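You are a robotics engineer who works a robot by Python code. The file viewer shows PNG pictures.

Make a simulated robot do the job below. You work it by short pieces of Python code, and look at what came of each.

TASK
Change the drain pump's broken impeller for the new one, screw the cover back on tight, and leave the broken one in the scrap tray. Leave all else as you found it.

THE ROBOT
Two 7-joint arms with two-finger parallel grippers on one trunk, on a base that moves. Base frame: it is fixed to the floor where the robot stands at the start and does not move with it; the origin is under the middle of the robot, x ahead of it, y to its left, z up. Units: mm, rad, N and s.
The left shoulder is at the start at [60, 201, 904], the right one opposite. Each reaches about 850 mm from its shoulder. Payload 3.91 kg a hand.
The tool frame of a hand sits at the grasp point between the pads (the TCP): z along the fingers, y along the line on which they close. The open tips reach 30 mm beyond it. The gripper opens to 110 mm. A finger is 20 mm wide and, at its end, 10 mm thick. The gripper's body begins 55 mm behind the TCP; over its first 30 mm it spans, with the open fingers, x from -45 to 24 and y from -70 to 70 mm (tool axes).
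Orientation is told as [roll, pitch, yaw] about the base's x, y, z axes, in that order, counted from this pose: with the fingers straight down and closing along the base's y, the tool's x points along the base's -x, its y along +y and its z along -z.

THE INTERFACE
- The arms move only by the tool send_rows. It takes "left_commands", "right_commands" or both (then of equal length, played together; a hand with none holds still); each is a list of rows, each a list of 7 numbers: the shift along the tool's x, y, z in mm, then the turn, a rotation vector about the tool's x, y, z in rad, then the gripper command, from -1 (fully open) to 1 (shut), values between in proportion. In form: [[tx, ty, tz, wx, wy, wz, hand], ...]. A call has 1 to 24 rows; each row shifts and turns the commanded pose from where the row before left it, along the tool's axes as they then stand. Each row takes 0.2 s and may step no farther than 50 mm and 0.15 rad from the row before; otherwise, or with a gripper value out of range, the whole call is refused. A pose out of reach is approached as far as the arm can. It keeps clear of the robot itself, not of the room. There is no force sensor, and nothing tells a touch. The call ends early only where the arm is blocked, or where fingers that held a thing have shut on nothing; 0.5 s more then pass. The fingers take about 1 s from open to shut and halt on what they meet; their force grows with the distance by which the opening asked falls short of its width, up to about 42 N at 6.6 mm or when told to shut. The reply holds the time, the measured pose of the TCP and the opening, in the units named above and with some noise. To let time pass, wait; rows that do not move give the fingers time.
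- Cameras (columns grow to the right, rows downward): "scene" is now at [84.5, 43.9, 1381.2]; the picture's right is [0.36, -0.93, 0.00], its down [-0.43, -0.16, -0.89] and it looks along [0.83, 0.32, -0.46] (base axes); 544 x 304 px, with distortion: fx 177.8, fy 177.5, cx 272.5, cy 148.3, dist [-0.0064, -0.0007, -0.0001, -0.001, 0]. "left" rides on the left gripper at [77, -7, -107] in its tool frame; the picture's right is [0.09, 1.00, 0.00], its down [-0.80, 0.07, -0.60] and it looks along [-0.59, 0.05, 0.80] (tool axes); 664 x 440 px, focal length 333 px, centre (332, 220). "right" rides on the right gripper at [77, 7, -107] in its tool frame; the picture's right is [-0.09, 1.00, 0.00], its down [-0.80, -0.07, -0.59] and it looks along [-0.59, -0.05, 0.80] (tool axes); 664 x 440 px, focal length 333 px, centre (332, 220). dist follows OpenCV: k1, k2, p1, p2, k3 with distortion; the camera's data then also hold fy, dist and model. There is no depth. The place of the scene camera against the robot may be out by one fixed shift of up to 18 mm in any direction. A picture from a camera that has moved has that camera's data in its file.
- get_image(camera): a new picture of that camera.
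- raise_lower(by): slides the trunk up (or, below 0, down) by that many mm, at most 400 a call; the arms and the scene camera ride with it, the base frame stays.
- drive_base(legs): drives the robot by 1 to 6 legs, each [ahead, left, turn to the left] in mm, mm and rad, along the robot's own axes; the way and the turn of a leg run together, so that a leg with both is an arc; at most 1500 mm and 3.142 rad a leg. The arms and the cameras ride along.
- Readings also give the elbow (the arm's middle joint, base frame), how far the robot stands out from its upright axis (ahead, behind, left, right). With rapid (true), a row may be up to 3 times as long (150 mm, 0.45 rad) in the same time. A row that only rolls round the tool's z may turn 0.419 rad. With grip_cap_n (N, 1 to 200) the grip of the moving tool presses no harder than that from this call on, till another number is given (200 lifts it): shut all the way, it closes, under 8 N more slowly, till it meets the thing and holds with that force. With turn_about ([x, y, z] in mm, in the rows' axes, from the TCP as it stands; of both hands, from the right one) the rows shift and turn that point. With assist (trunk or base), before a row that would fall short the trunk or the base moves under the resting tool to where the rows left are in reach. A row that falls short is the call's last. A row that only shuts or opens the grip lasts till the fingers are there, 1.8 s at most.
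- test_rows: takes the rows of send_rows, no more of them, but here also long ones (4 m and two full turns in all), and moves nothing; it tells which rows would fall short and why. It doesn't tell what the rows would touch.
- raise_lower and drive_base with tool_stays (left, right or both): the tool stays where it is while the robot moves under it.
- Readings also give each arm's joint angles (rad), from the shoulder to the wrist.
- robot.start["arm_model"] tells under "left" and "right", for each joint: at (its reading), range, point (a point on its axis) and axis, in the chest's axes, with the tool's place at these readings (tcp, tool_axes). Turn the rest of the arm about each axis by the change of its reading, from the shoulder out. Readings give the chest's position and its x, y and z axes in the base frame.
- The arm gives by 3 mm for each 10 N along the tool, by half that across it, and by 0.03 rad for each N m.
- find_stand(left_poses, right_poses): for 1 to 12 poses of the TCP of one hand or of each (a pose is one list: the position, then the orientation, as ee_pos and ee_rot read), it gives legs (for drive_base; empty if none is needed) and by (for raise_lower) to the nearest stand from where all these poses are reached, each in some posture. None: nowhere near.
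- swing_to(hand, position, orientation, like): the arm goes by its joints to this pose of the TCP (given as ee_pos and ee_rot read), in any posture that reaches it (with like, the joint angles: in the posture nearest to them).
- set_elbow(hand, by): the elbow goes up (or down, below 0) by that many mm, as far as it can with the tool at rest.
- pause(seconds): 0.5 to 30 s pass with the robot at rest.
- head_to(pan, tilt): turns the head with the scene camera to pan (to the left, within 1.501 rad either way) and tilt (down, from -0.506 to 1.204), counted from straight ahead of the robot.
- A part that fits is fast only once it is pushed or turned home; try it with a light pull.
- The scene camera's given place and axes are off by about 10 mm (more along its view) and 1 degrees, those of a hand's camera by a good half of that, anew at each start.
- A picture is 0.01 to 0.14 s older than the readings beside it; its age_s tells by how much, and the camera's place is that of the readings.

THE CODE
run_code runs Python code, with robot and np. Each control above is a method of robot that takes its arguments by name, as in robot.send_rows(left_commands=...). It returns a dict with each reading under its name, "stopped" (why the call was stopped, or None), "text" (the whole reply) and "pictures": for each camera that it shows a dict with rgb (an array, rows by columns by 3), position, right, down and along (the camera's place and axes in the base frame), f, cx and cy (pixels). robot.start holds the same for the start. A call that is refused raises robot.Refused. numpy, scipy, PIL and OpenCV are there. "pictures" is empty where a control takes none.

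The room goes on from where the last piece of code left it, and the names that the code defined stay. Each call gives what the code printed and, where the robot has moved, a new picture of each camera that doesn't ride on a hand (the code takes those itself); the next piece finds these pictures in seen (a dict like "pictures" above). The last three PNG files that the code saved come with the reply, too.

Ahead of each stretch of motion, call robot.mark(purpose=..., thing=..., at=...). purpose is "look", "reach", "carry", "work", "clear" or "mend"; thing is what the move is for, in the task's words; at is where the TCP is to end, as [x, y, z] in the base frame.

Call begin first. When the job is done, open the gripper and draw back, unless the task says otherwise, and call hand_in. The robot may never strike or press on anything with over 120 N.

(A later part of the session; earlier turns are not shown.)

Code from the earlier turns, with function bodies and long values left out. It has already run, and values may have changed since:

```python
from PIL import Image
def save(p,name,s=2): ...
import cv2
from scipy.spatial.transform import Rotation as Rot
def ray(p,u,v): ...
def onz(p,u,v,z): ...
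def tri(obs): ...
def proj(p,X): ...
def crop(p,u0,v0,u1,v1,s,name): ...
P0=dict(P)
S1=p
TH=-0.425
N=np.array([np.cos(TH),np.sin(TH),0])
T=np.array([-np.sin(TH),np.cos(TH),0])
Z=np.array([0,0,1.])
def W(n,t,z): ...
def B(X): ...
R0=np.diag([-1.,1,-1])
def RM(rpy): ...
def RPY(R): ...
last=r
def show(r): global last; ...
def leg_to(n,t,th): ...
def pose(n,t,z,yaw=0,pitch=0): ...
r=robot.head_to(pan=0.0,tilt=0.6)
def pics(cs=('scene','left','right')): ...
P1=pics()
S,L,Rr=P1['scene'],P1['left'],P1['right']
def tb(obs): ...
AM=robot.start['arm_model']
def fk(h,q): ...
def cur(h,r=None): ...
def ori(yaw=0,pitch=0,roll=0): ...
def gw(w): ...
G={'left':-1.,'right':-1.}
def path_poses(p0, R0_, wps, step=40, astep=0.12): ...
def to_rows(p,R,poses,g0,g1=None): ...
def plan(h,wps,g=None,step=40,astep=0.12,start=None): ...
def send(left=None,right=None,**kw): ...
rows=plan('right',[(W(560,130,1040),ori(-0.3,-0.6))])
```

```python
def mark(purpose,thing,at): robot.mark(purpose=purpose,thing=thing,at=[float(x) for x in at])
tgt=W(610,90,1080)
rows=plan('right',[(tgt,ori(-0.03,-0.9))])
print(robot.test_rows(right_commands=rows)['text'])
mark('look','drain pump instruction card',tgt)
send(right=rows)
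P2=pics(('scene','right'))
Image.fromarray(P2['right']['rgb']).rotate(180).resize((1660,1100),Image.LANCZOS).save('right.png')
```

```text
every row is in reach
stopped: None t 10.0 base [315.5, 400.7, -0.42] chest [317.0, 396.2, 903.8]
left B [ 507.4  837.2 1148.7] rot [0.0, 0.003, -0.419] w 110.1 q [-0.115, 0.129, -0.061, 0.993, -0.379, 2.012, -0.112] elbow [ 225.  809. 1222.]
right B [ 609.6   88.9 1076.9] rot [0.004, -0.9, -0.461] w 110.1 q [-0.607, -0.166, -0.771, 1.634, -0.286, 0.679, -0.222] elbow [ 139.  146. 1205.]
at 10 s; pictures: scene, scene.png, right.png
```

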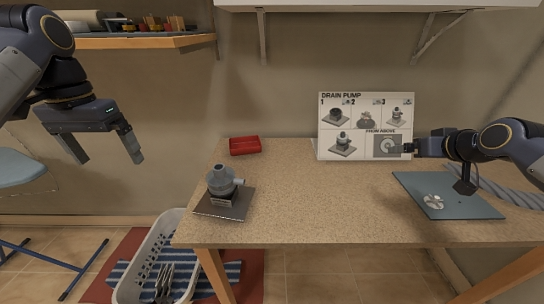

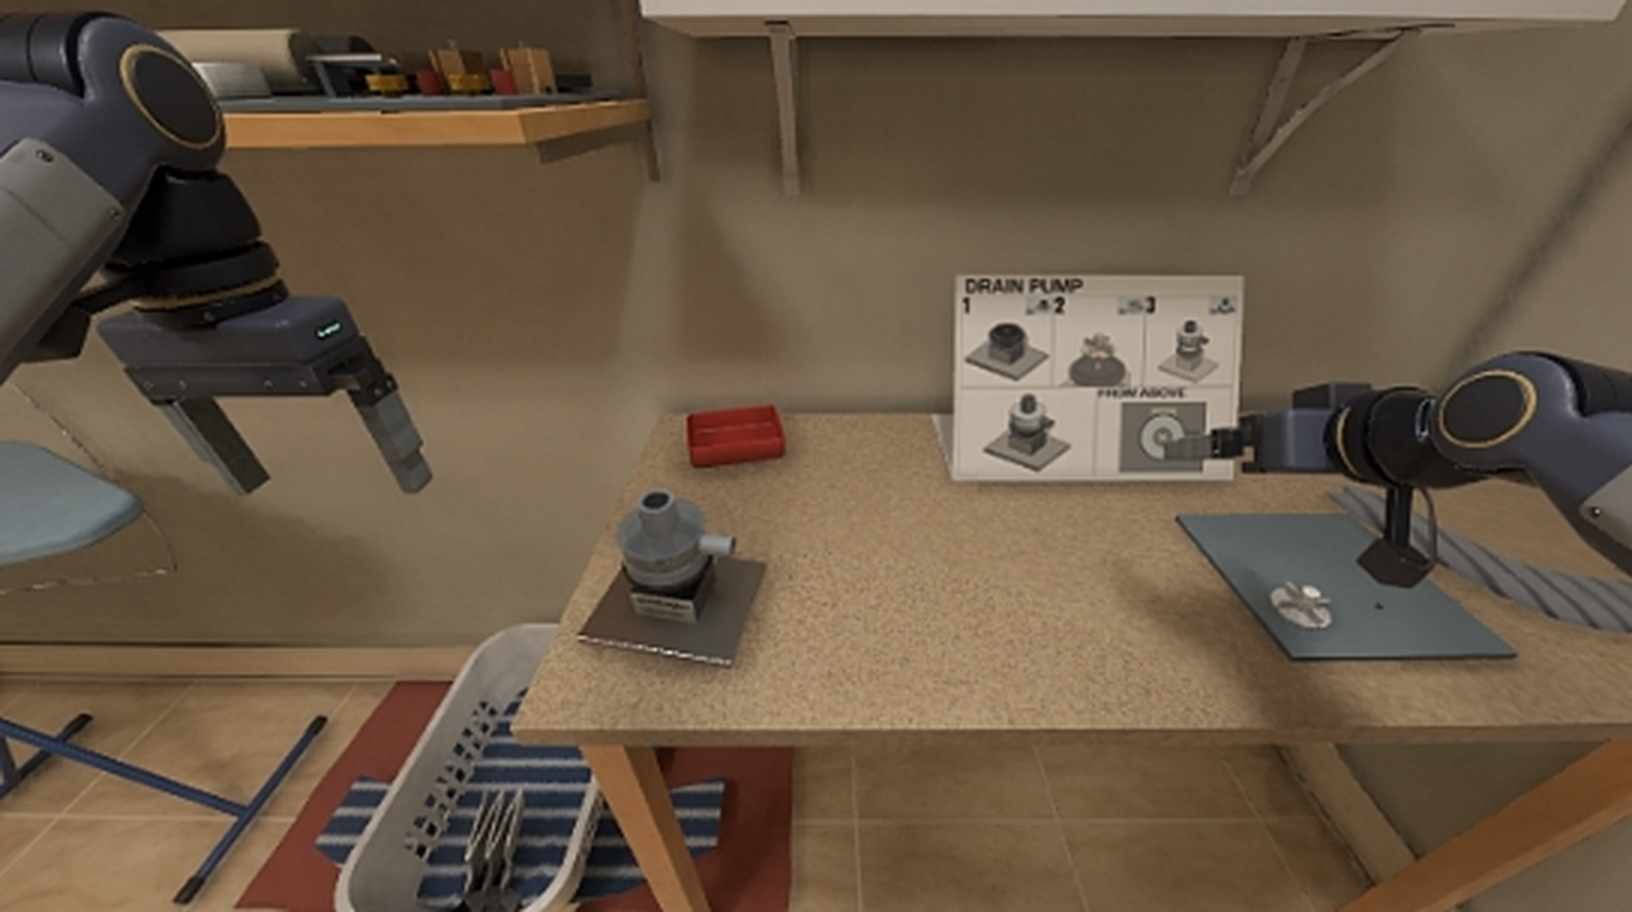

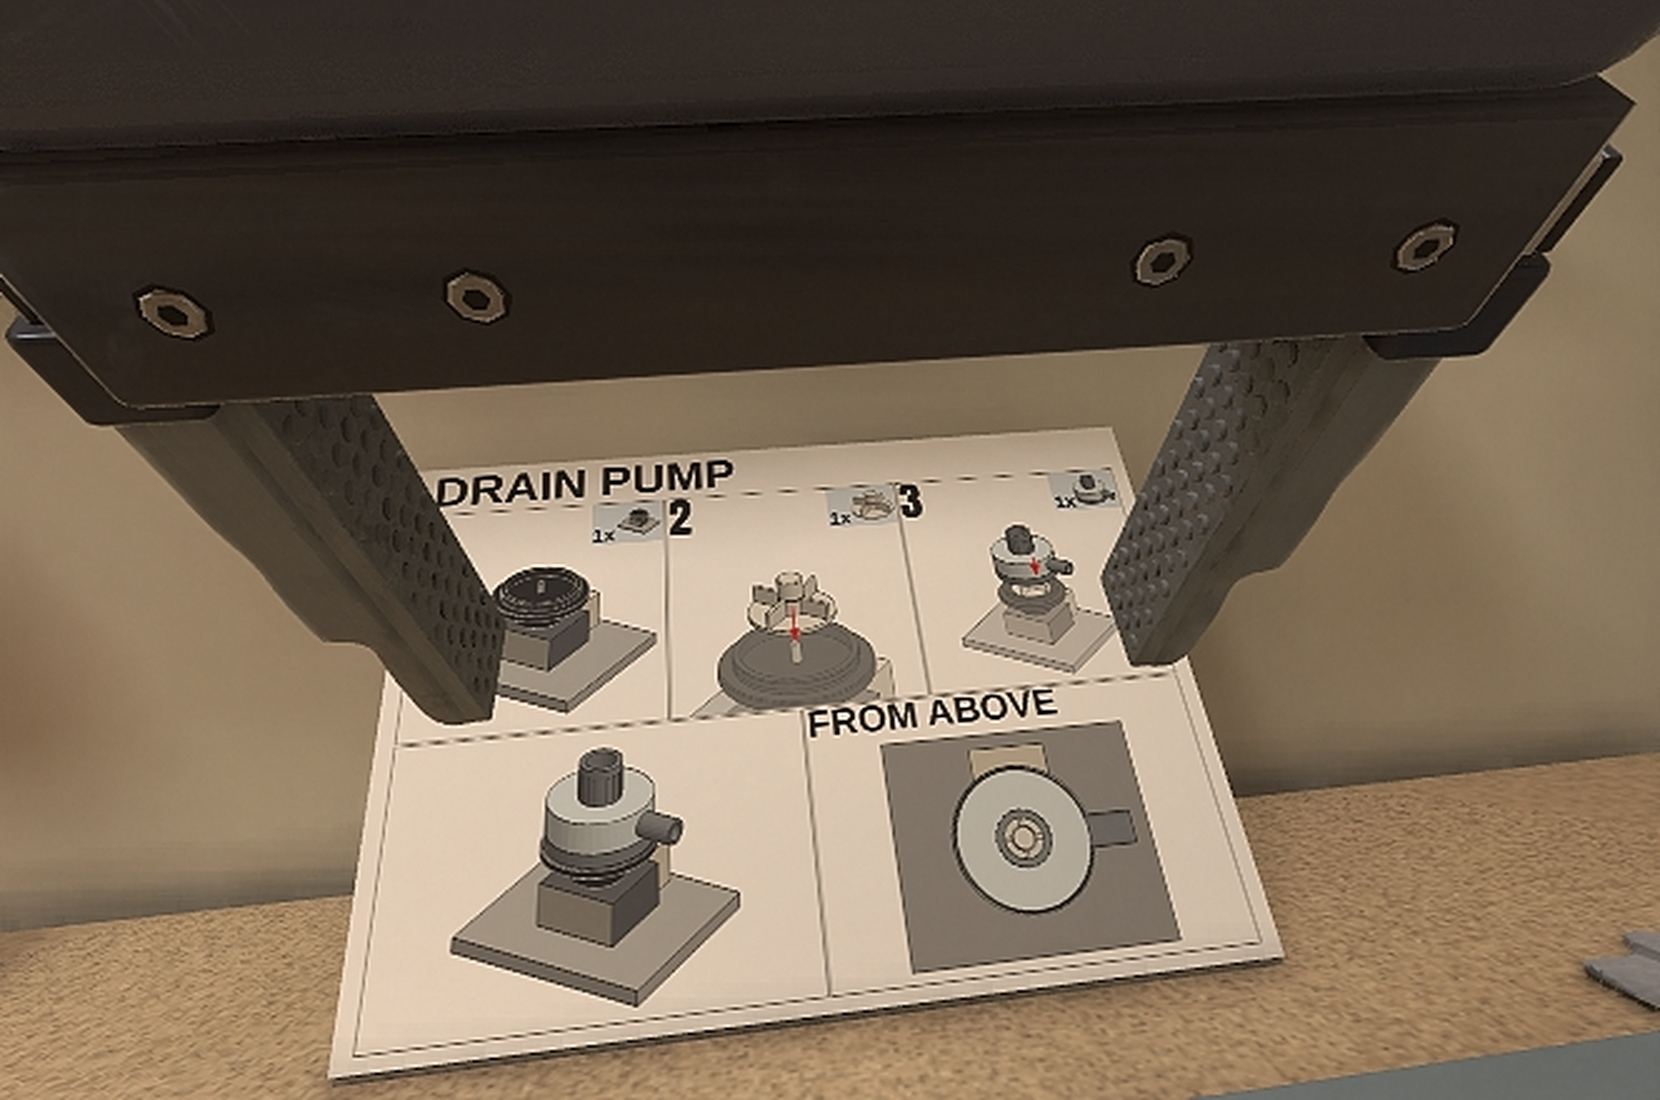

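```python
def avg(c,n=6):
    ps=[robot.get_image(camera=c)['pictures'][c] for i in range(n)]
    p=dict(ps[-1]);p['rgb']=np.mean([q['rgb'] for q in ps],0).round().astype(np.uint8)
    for k in ['position','right','down','along']:p[k]=np.mean([q[k] for q in ps],0)
    return p
C=avg('right');S2=avg('scene');L2=avg('left')
im=Image.fromarray(C['rgb']).rotate(180)
im.crop((185,180,460,295)).resize((275*6,115*6),Image.BICUBIC).save('a.png')
im.crop((170,280,490,410)).resize((320*5,130*5),Image.BICUBIC).save('b.png')
crop(S2,380,155,520,230,10,'c.png')
```

```text
at 10 s; pictures: a.png, b.png, c.png
```

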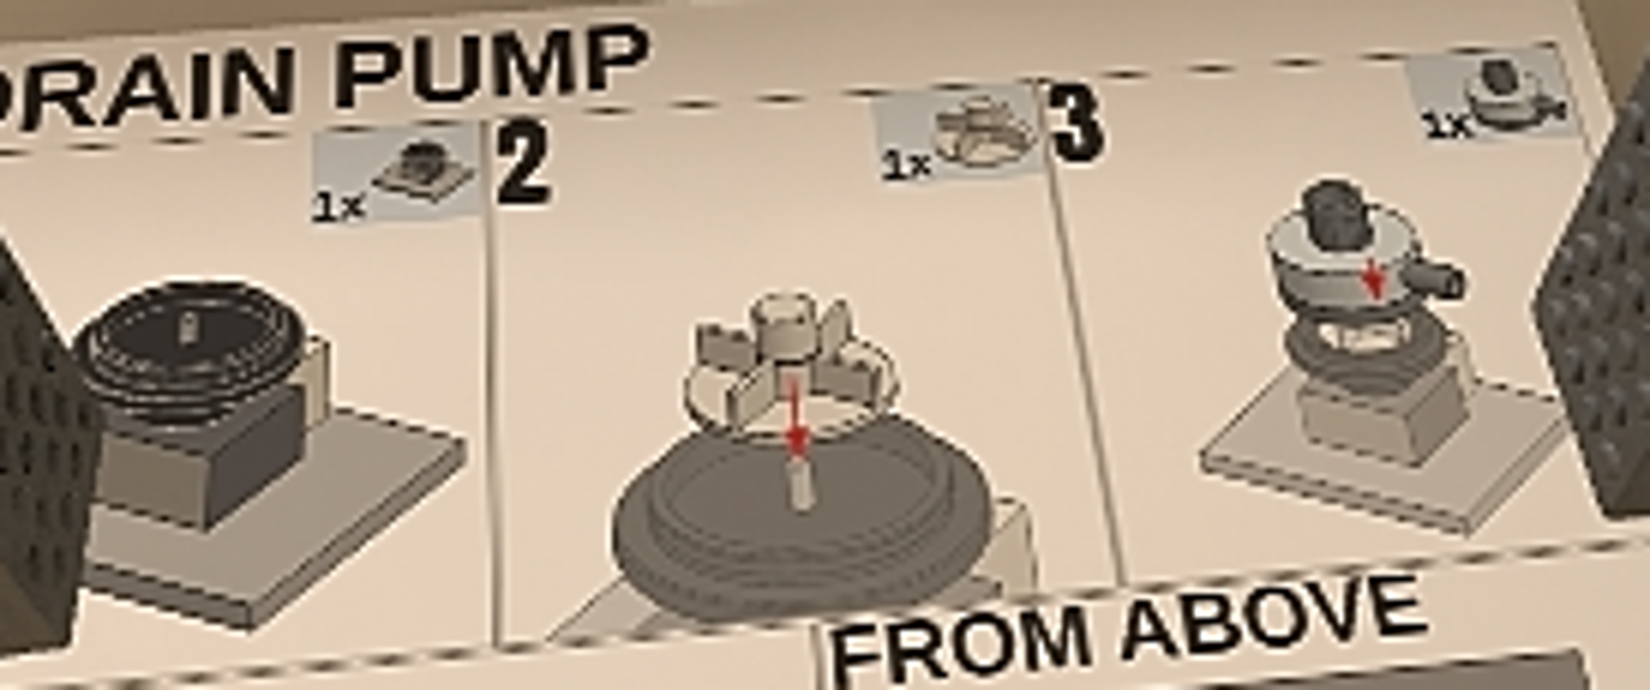

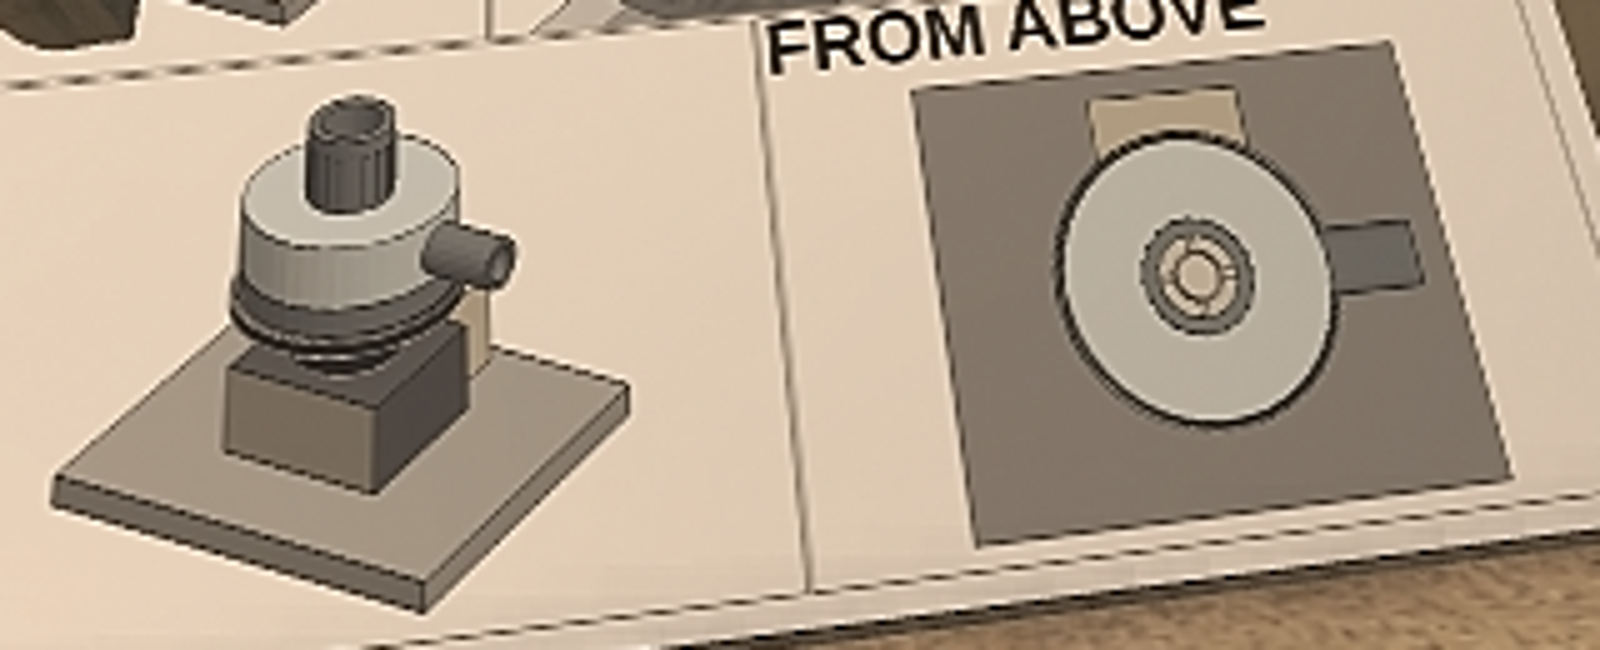

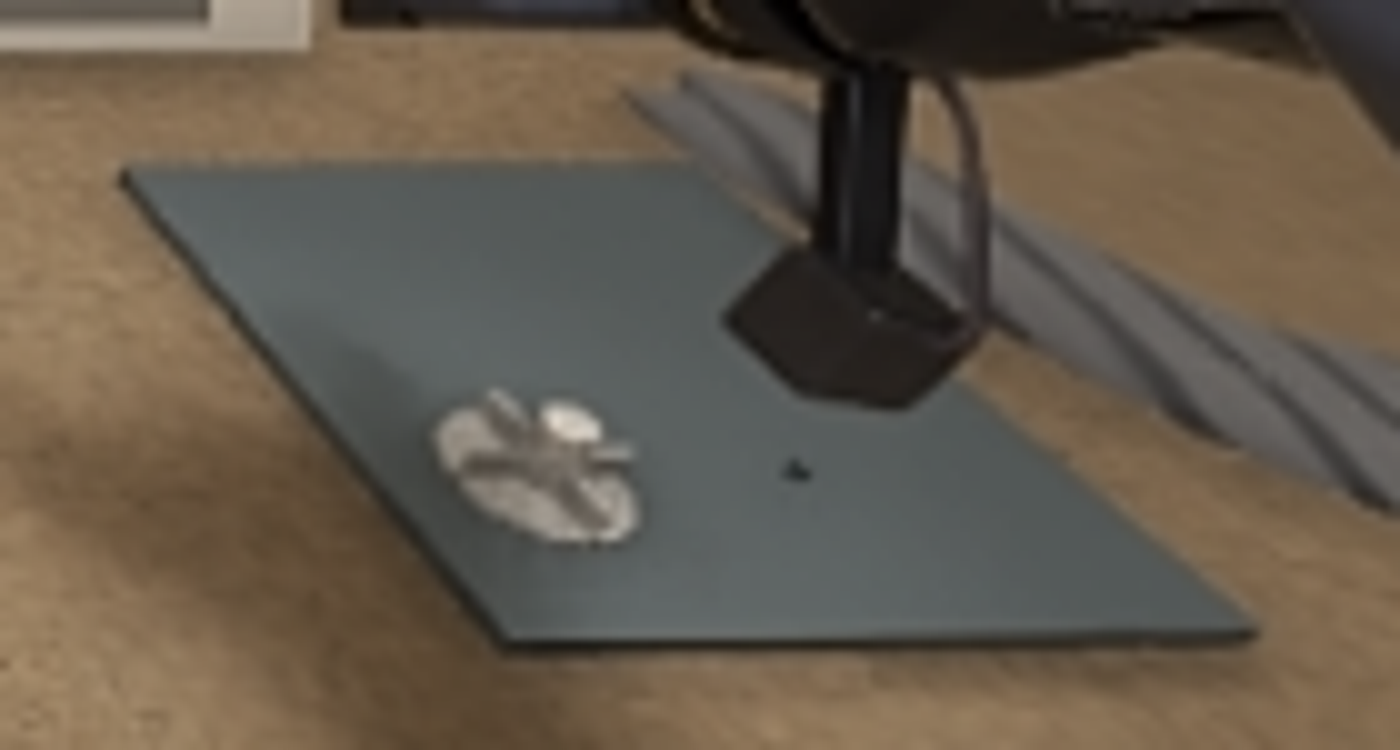

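```python
S0=P0['scene']
def c0(x,y): return (S0,235+x/12-.5,120+y/12-.5)
print('tray FL top',tb([(S2,688/3-.5,440/3-.5),c0(720,258)]),'FR top',tb([(S2,785/3-.5,432/3-.5),c0(978,320)]),'BR top',tb([(S2,776/3-.5,405/3-.5),c0(1055,245)]),'BL',tb([(S2,688/3-.5,412/3-.5),c0(797,192)]))
print('FR bottom',tb([(S2,784/3-.5,458/3-.5),c0(978,385)]))
for u,v in [(688,440),(785,432),(776,405),(688,412)]: print(B(onz(S2,u/3-.5,v/3-.5,895)))
print('hub top',tb([(S2,380+570/10-.5,155+422/10-.5),(S0,400+382/9-.5,210+382/9-.5)]))
print('rug corner',B(onz(P1['right'],715/2,102/2,0)),'leg',B(onz(P1['right'],808/2,52/2,0)))
print(robot.find_stand(left_poses=[pose(613,660,985),pose(613,660,1050)],right_poses=[pose(610,-45,905),pose(613,660,1000,0.8),pose(930,610,915,0.5)])['text'])
print(robot.find_stand(left_poses=[pose(613,660,985),pose(613,660,1050)],right_poses=[pose(610,-45,905),pose(613,660,1000,0.8),pose(930,610,915,0.5,-0.3)])['text'])
print(last['stands out'],last['trunk travel left (down, up)'])
crop(S2,185,125,285,230,10,'a.png')
```

```text
tray FL top (array([876. , 694.7, 911.6]), [7.7, 7.7]) FR top (array([888.7, 548. , 920.9]), [5.3, 5.3]) BR top (array([987.5, 568.1, 917.1]), [0.1, 0.1]) BL (array([959.7, 710.8, 915.3]), [3.9, 3.9])
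FR bottom (array([895.9, 550.7, 875. ]), [1.2, 1.2])
[914.428 703.74  895.   ]
[938.431 551.028 895.   ]
[1025.773  571.814  895.   ]
[1001.138  721.659  895.   ]
hub top (array([598.9, -43.7, 906.9]), [1.5, 1.5])
rug corner [559.797 565.534   0.   ] leg [501.282 712.704   0.   ]
legs: [[300.0, -150.0, 0.0], [0.0, 0.0, 1.047]]
by: -100.0
legs: [[75.0, 75.0, 0.0], [0.0, 0.0, 0.262]]
by: 200.0
[515.0, 287.0, 413.0, 475.0] [-348.0, 242.0]
at 10 s; pictures: scene, a.png
```

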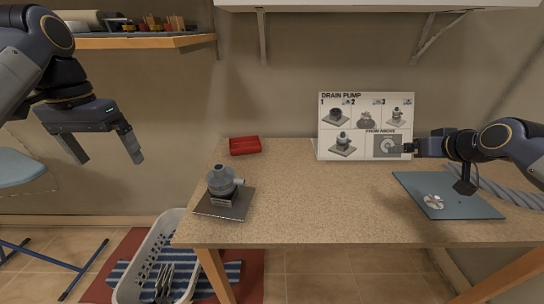

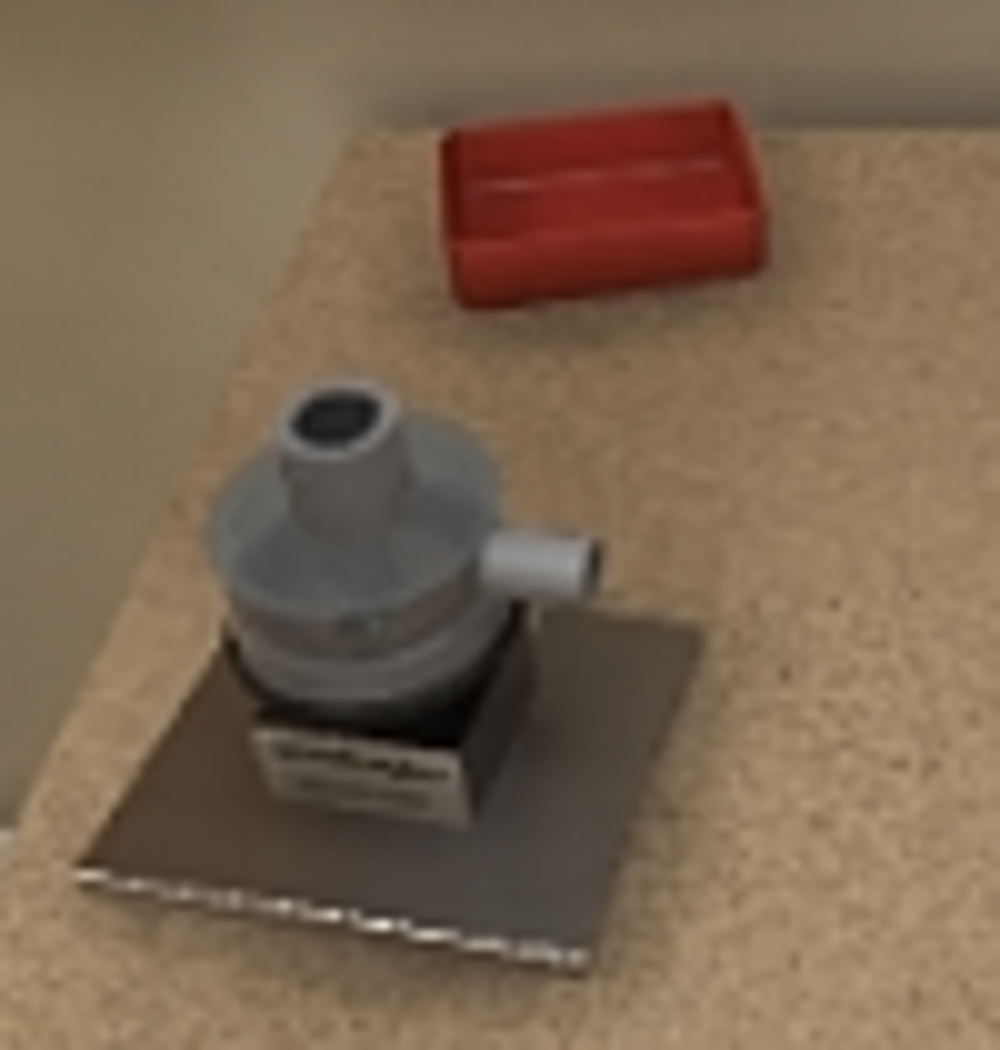

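```python
from scipy.optimize import least_squares
def ik(h,pos,R,base,q0=None):
    n,t,th,z=base;Rb=Rot.from_euler('z',TH+th).as_matrix();o=W(n,t,z)
    pl=Rb.T@(pos-o);Rl=Rb.T@R;rg=np.array(AM[h]['range'])
    q0=np.clip(np.array(q0 if q0 is not None else last[h+'_joint angles']),rg[:,0]+1e-3,rg[:,1]-1e-3)
    def f(q):
        p,Rq,_=fk(h,q);return np.r_[p-pl,200*Rot.from_matrix(Rq.T@Rl).as_rotvec(),1.0*(q-q0)]
    s=least_squares(f,q0,bounds=(rg[:,0],rg[:,1]))
    return s.x,np.linalg.norm(s.fun[:6]),B(o+Rb@fk(h,s.x)[2][3])
for base in [(200,540,0.45,1104),(200,520,0.55,1104),(215,520,0.6,1084),(220,500,0.7,1084)]:
    print(base)
    for h,pos,R in [('right',W(945,620,915),ori(0.4)),('right',W(945,620,915),ori(0.4,-0.15)),('right',W(600,-44,920),ori(-0.5)),('right',W(613,660,1000),ori(0.6)),('left',W(613,660,985),ori(0))]:
        q,e,el=ik(h,pos,R,base);print('  ',h,B(pos),round(e,1),q.round(2),el.round(0))
```

```text
(200, 540, 0.45, 1104)
   right [945. 620. 915.] 0.2 [ 0.04  1.47 -0.42  0.13  0.07  1.53 -0.03] [ 654.  508. 1133.]
   right [945. 620. 915.] 0.0 [-0.06  1.25 -0.43  0.63  0.07  1.12 -0.05] [ 637.  505. 1211.]
   right [600. -44. 920.] 0.0 [-1.01 -0.8  -1.96  1.39 -0.95  1.15  0.05] [ 344.   81. 1254.]
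   right [ 613.  660. 1000.] 0.0 [-0.8   0.65 -0.52  1.82 -0.03  0.87  0.21] [ 450.  487. 1407.]
   left [613. 660. 985.] 0.0 [-0.61  0.86  0.08  1.56 -0.4   0.99  0.48] [ 382.  781. 1362.]
(200, 520, 0.55, 1104)
   right [945. 620. 915.] 0.1 [ 0.06  1.32 -0.44  0.4   0.08  1.39 -0.03] [ 659.  508. 1177.]
   right [945. 620. 915.] 0.0 [-0.01  1.17 -0.45  0.74  0.08  1.06 -0.04] [ 644.  505. 1228.]
   right [600. -44. 920.] 0.0 [-0.85 -0.78 -1.96  1.44 -0.9   1.09  0.02] [ 354.   83. 1268.]
   right [ 613.  660. 1000.] 0.0 [-0.77  0.62 -0.56  1.84 -0.02  0.86  0.25] [ 458.  483. 1409.]
   left [613. 660. 985.] 0.0 [-0.63  0.91  0.1   1.48 -0.41  1.02  0.42] [ 370.  768. 1353.]
(215, 520, 0.6, 1084)
   right [945. 620. 915.] 0.0 [ 0.04  1.16 -0.47  0.66  0.08  1.28 -0.04] [ 665.  514. 1208.]
   right [945. 620. 915.] 0.0 [-0.02  1.05 -0.48  0.91  0.08  1.   -0.05] [ 649.  508. 1244.]
   right [600. -44. 920.] 0.0 [-0.71 -0.75 -1.92  1.45 -0.84  1.1  -0.05] [ 362.  102. 1265.]
   right [ 613.  660. 1000.] 0.0 [-0.82  0.54 -0.61  1.89 -0.05  0.89  0.31] [ 463.  468. 1401.]
   left [613. 660. 985.] 0.0 [-0.67  0.88  0.13  1.49 -0.4   1.06  0.41] [ 363.  769. 1342.]
(220, 500, 0.7, 1084)
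   right [945. 620. 915.] 0.0 [ 0.08  1.07 -0.49  0.79  0.1   1.22 -0.03] [ 672.  515. 1228.]
   right [945. 620. 915.] 0.0 [ 0.03  0.98 -0.5   1.01  0.09  0.95 -0.04] [ 656.  509. 1258.]
   right [600. -44. 920.] 0.0 [-0.55 -0.74 -1.91  1.5  -0.8   1.06 -0.09] [ 374.  107. 1278.]
   right [ 613.  660. 1000.] 0.0 [-0.81  0.5  -0.65  1.92 -0.06  0.88  0.36] [ 474.  463. 1403.]
   left [613. 660. 985.] 0.0 [-0.69  0.92  0.15  1.44 -0.41  1.09  0.35] [ 353.  755. 1335.]
at 10 s; pictures: none, as the robot has not moved
```

```python
mark('reach','drain pump cover',cur('left')[0])
r=robot.raise_lower(by=160,tool_stays='both');show(r)
r=robot.drive_base(legs=[leg_to(195,520,TH+0.55)],tool_stays='both');show(r)
r=robot.head_to(pan=-0.5,tilt=0.85);last=r
P3=pics()
```

```text
stopped: None t 12.4 base [315.5, 400.7, -0.42] chest [318.0, 397.6, 1018.6]
left B [ 508.7  836.2 1147.1] rot [0.0, 0.003, -0.419] w 110.1 q [-0.07, 0.04, -0.133, 1.452, -0.344, 1.625, -0.086] elbow [ 196.  810. 1334.]
right B [ 609.8   89.3 1077.1] rot [0.002, -0.899, -0.457] w 110.1 q [-0.819, -0.077, -1.194, 1.904, 0.075, 0.312, -0.607] elbow [ 170.  157. 1329.]
stopped: stopped in leg 1: the robot was blocked (the scanner: something stands in the base's way); the commanded pose is now the measured one t 19.6 base [389.3, 390.8, 0.084] chest [391.2, 389.4, 1019.3]
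left B [ 512.6  833.1 1148.1] rot [0.002, 0.005, -0.434] w 110.1 q [-0.38, 0.321, 0.12, 1.356, -0.346, 1.637, -0.012] elbow [ 203.  834. 1334.]
right B [ 605.1   84.2 1078.8] rot [0.001, -0.901, -0.471] w 110.1 q [0.086, -0.85, -0.848, 2.014, -0.442, 0.634, -0.515] elbow [ 150.  197. 1237.]
at 21 s; pictures: scene, scene.png, left.png, right.png
```

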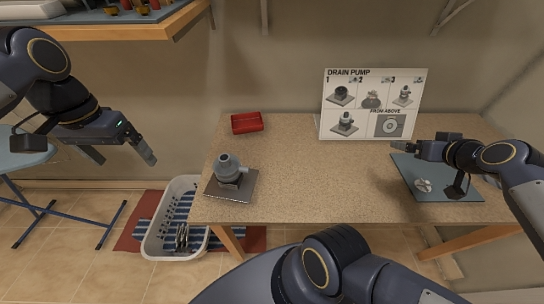

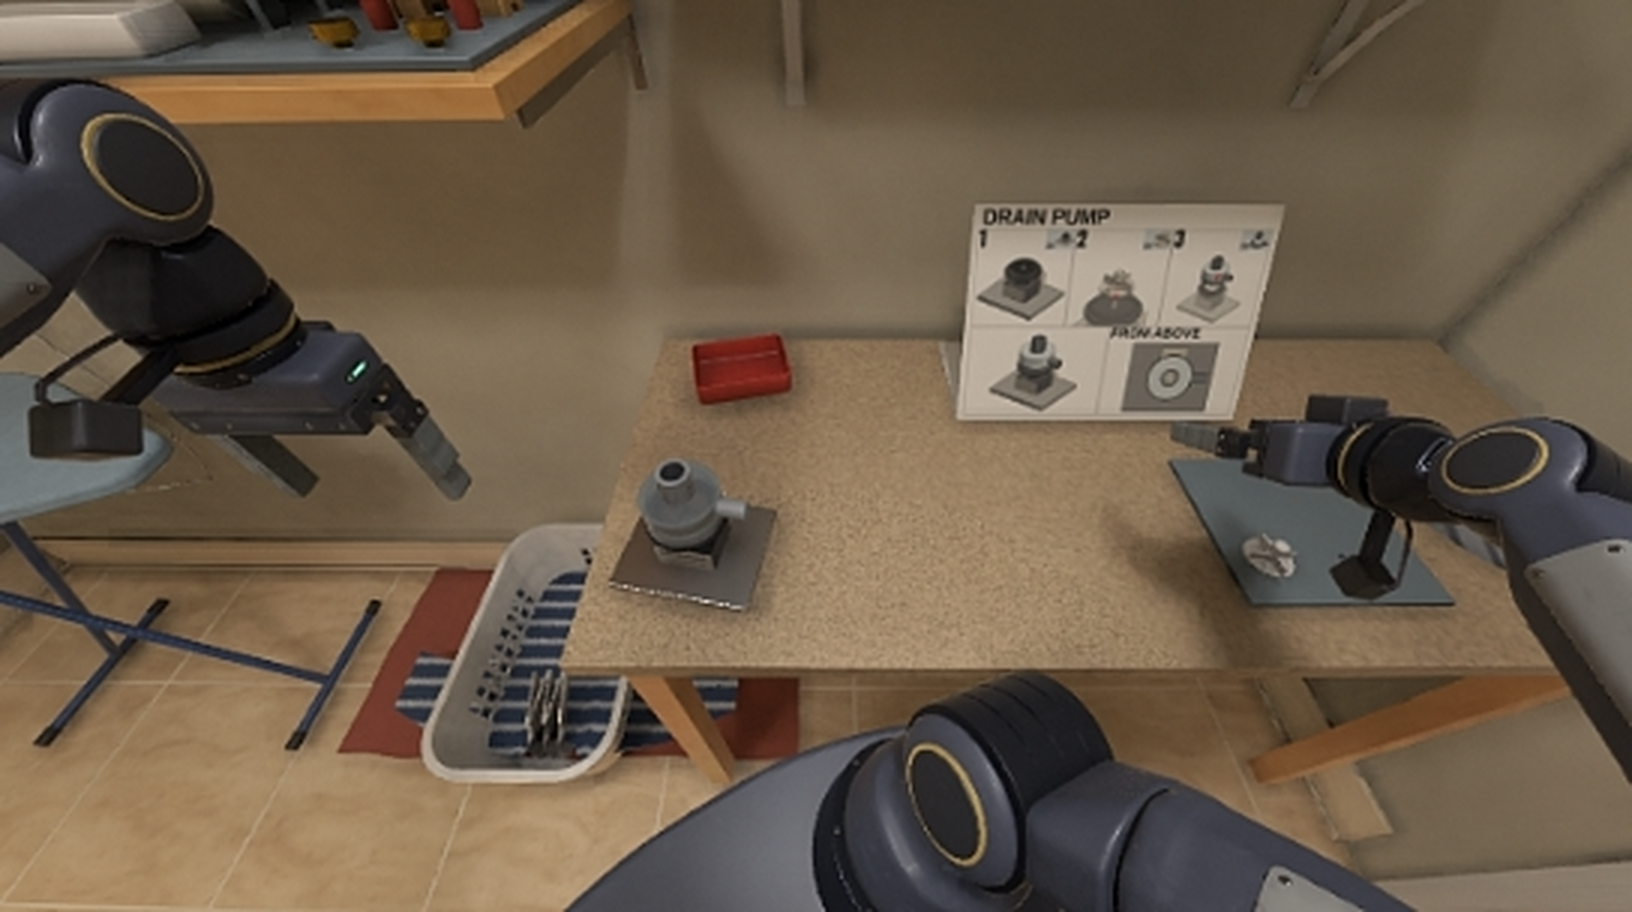

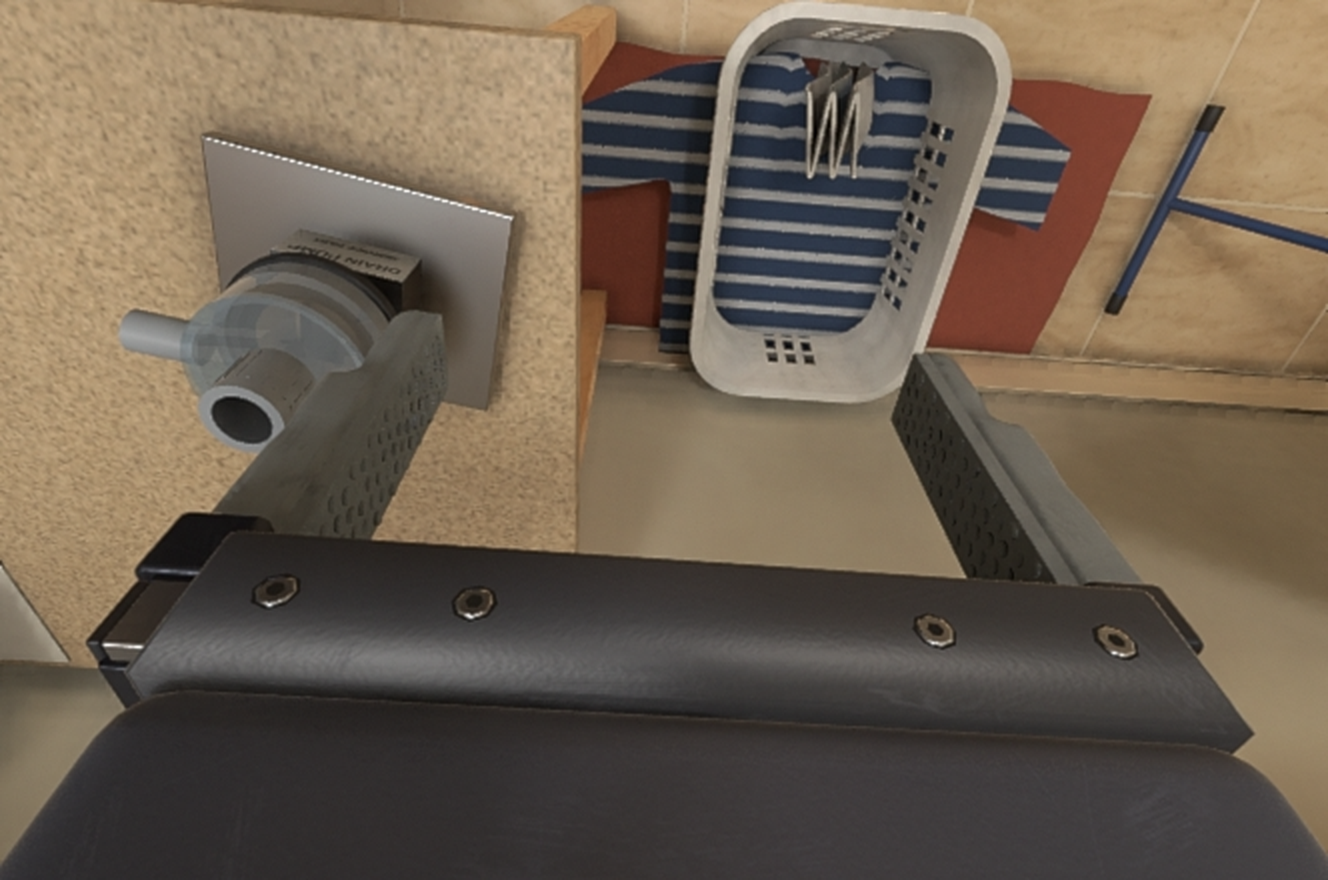

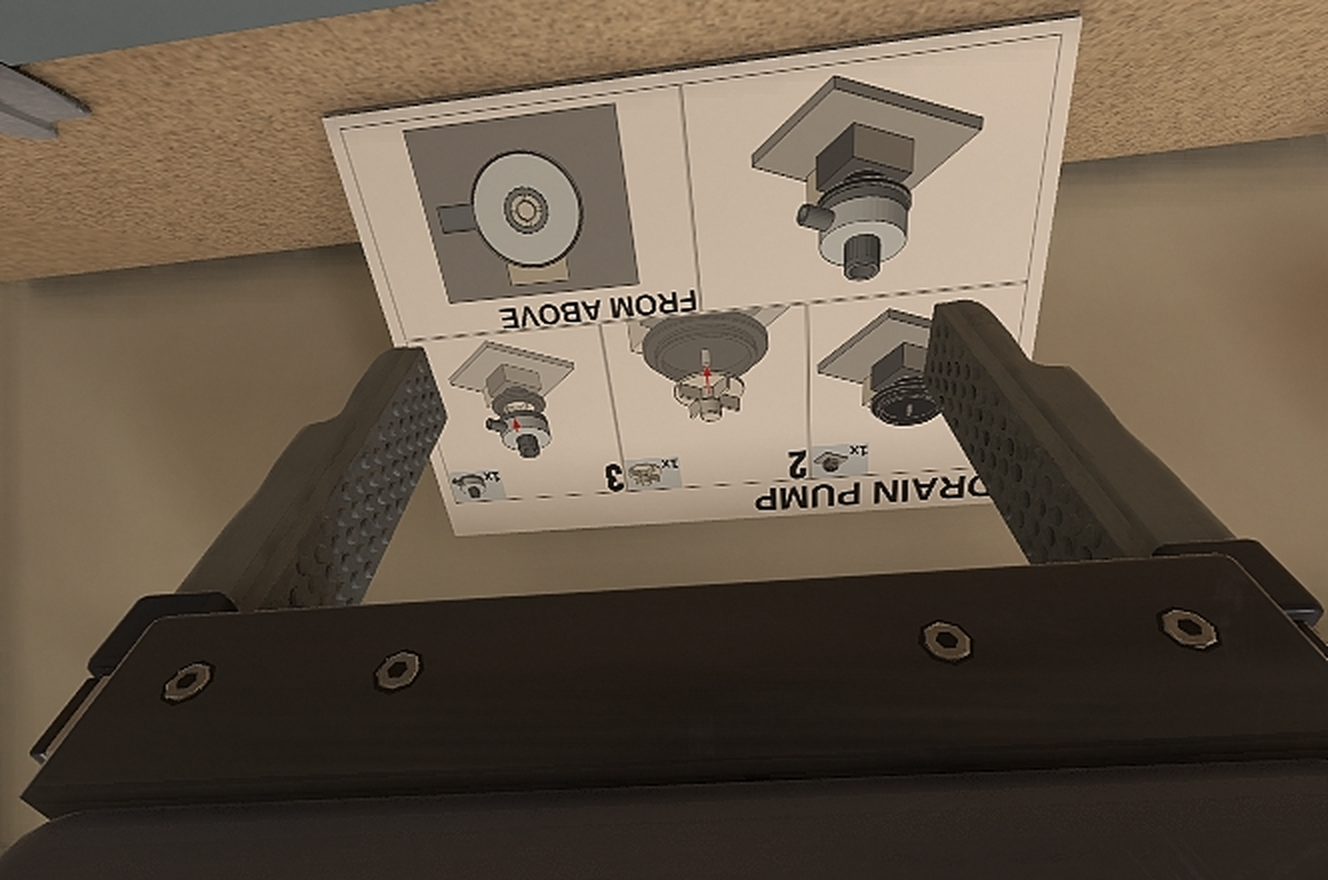

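```python
S3=avg('scene');L3=avg('left');r3=last
print('shelf low corner',tb([(S3,503/3-.5,120/3-.5),(S,527/3-.5,143/3-.5),(S0,805/3-.5,209/3-.5)]))
print('inlet top',tb([(L3,242/2-.5,418/2-.5),(S3,672/3-.5,470/3-.5),(S2,185+338/10-.5,125+416/10-.5),c0(405,212)]))
def smooth(p0,R0_,ctrl,yawtot,R1=None,n=20):
    # bezier through control points, turning about vertical by yawtot
    from math import comb
    pts=[p0]+ctrl;k=len(pts)-1;out=[]
    Ry=Rot.from_euler('z',yawtot).as_matrix()
    rv=Rot.from_matrix((Ry@R0_).T@R1).as_rotvec() if R1 is not None else np.zeros(3)
    for i in range(1,n+1):
        s=i/n
        out.append((sum(comb(k,j)*s**j*(1-s)**(k-j)*pts[j] for j in range(k+1)),Rot.from_euler('z',yawtot*s).as_matrix()@R0_@Rot.from_rotvec(rv*s).as_matrix()))
    return out
p,R=cur('left');tgt=W(608,660,1064)
ps=smooth(p,R,[W(520,690,1066),tgt],-2.59,ori(-2.6),18)
rows=to_rows(p,R,ps,-1)
print([B(a).round(0).tolist() for a,b in ps])
t=robot.test_rows(left_commands=rows)['text'];print(t)
if 'every row' in t:
    mark('reach','drain pump cover',tgt);send(left=rows)
    L4=avg('left');r4=last;save(L4,'left.png',2)
```

```text
shelf low corner (array([ 667.9,  715.5, 1329.2]), [2.4, 1.6, 1.9])
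inlet top (array([ 613. ,  657.8, 1023.1]), [4.4, 2.6, 3.7, 3.2])
[[514.0, 818.0, 1139.0], [515.0, 803.0, 1131.0], [517.0, 789.0, 1123.0], [520.0, 775.0, 1116.0], [523.0, 762.0, 1109.0], [526.0, 750.0, 1102.0], [531.0, 739.0, 1096.0], [535.0, 728.0, 1091.0], [540.0, 718.0, 1086.0], [546.0, 709.0, 1082.0], [552.0, 700.0, 1078.0], [558.0, 693.0, 1074.0], [565.0, 685.0, 1071.0], [573.0, 679.0, 1069.0], [581.0, 673.0, 1067.0], [589.0, 668.0, 1065.0], [598.0, 664.0, 1064.0], [608.0, 660.0, 1064.0]]
every row is in reach
stopped: None t 25.0 base [389.3, 390.8, 0.084] chest [391.4, 389.0, 1019.3]
left B [ 610.8  658.3 1066.1] rot [0.005, 0.001, -3.027] w 110.1 q [-0.405, 0.77, 0.609, 1.258, -0.614, 1.539, -2.059] elbow [ 341.  822. 1278.]
right B [ 605.5   83.8 1078.5] rot [0.0, -0.899, -0.471] w 110.1 q [0.086, -0.85, -0.848, 2.014, -0.442, 0.634, -0.515] elbow [ 150.  197. 1237.]
at 25 s; pictures: scene, left.png
```

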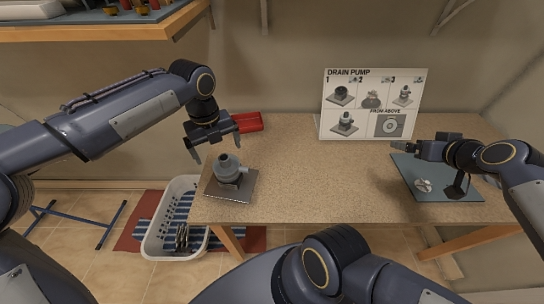

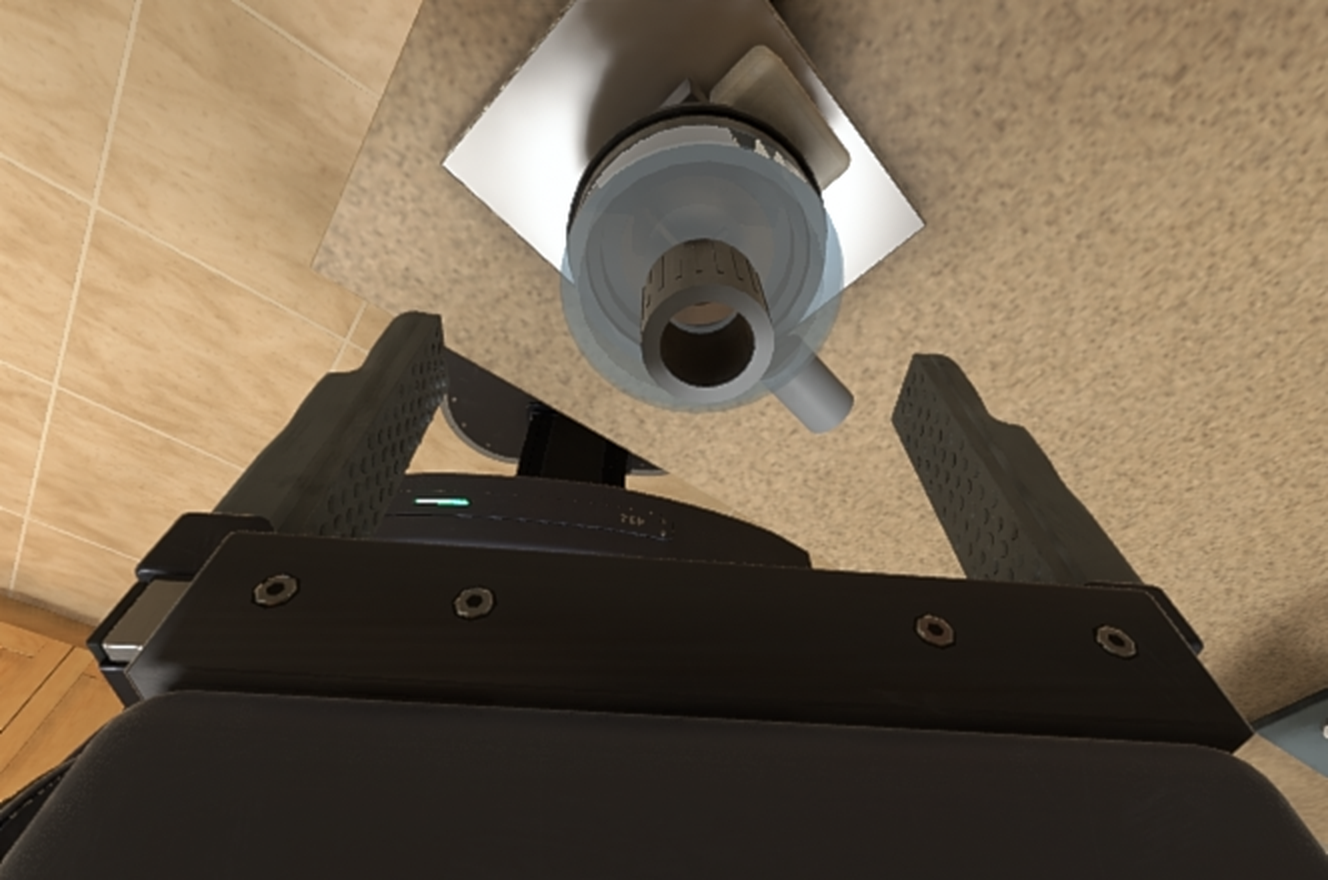

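```python
def tiles(items,name,h=12,s=14,cols=4):
    from PIL import ImageDraw
    n=len(items);w=(2*h+1)*s;sheet=Image.new('RGB',(cols*w,((n-1)//cols+1)*w))
    for i,(p,u,v) in enumerate(items):
        M=np.array([[1/s,0,u-(w-1)/2/s],[0,1/s,v-(w-1)/2/s]])
        a=cv2.warpAffine(p['rgb'],M,(w,w),flags=cv2.INTER_CUBIC|cv2.WARP_INVERSE_MAP)
        a=(255*(a/255.)**0.7).astype(np.uint8)
        im=Image.fromarray(a);d=ImageDraw.Draw(im);c=(w-1)/2
        d.line([c-8,c,c+8,c],fill=(255,0,0));d.line([c,c-8,c,c+8],fill=(255,0,0));d.text((4,4),'%d (%.1f,%.1f)'%(i,u,v),fill=(255,255,0));d.rectangle([0,0,w-1,w-1],outline=(0,0,0))
        sheet.paste(im,((i%cols)*w,(i//cols)*w))
    sheet.save(name)
def h2(x,y): return (x/2-.5,y/2-.5)
def h3(x,y): return (x/3-.5,y/3-.5)
p,R=cur('left')
print('cam in tool',R.T@(L4['position']-p),R.T@L4['right'],R.T@L4['down'],R.T@L4['along'])
it=[]
for y in [-55,55]:
    for x in [10,-10]:
        u,v=proj(L4,p+R@[x,y,30])[0];it.append((L4,u,v))
Rr=P1['right'];C2=avg('right');p,R=cur('right')
print('cam in tool',R.T@(C2['position']-p),R.T@C2['right'],R.T@C2['down'],R.T@C2['along'])
for y in [-55,55]:
    for x in [10,-10]:
        u,v=proj(C2,p+R@[x,y,30])[0];it.append((C2,u,v))
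tiles(it,'a.png',h=24,s=8)
crop(L4,260,20,460,230,6,'b.png')
r=robot.get_image(camera='left');print(r.keys())
print(np.array([robot.get_image(camera='left')['left_ee_pos'] for i in range(5)]))
```

```text
cam in tool [  77.702   -6.338 -106.955] [0.085 0.996 0.001] [-0.802  0.069 -0.594] [-0.592  0.05   0.805]
cam in tool [  77.494    5.873 -106.934] [-0.088  0.996 -0.002] [-0.801 -0.072 -0.595] [-0.592 -0.051  0.804]
dict_keys(['stopped', 'text', 'taken', 'pictures'])
Traceback (most recent call last):
  File "code13", line 29, in <module>
    print(np.array([robot.get_image(camera='left')['left_ee_pos'] for i in range(5)]))
                    ~~~~~~~~~~~~~~~~~~~~~~~~~~~~~~^^^^^^^^^^^^^^^
KeyError: 'left_ee_pos'
at 25 s; pictures: a.png, b.png
```

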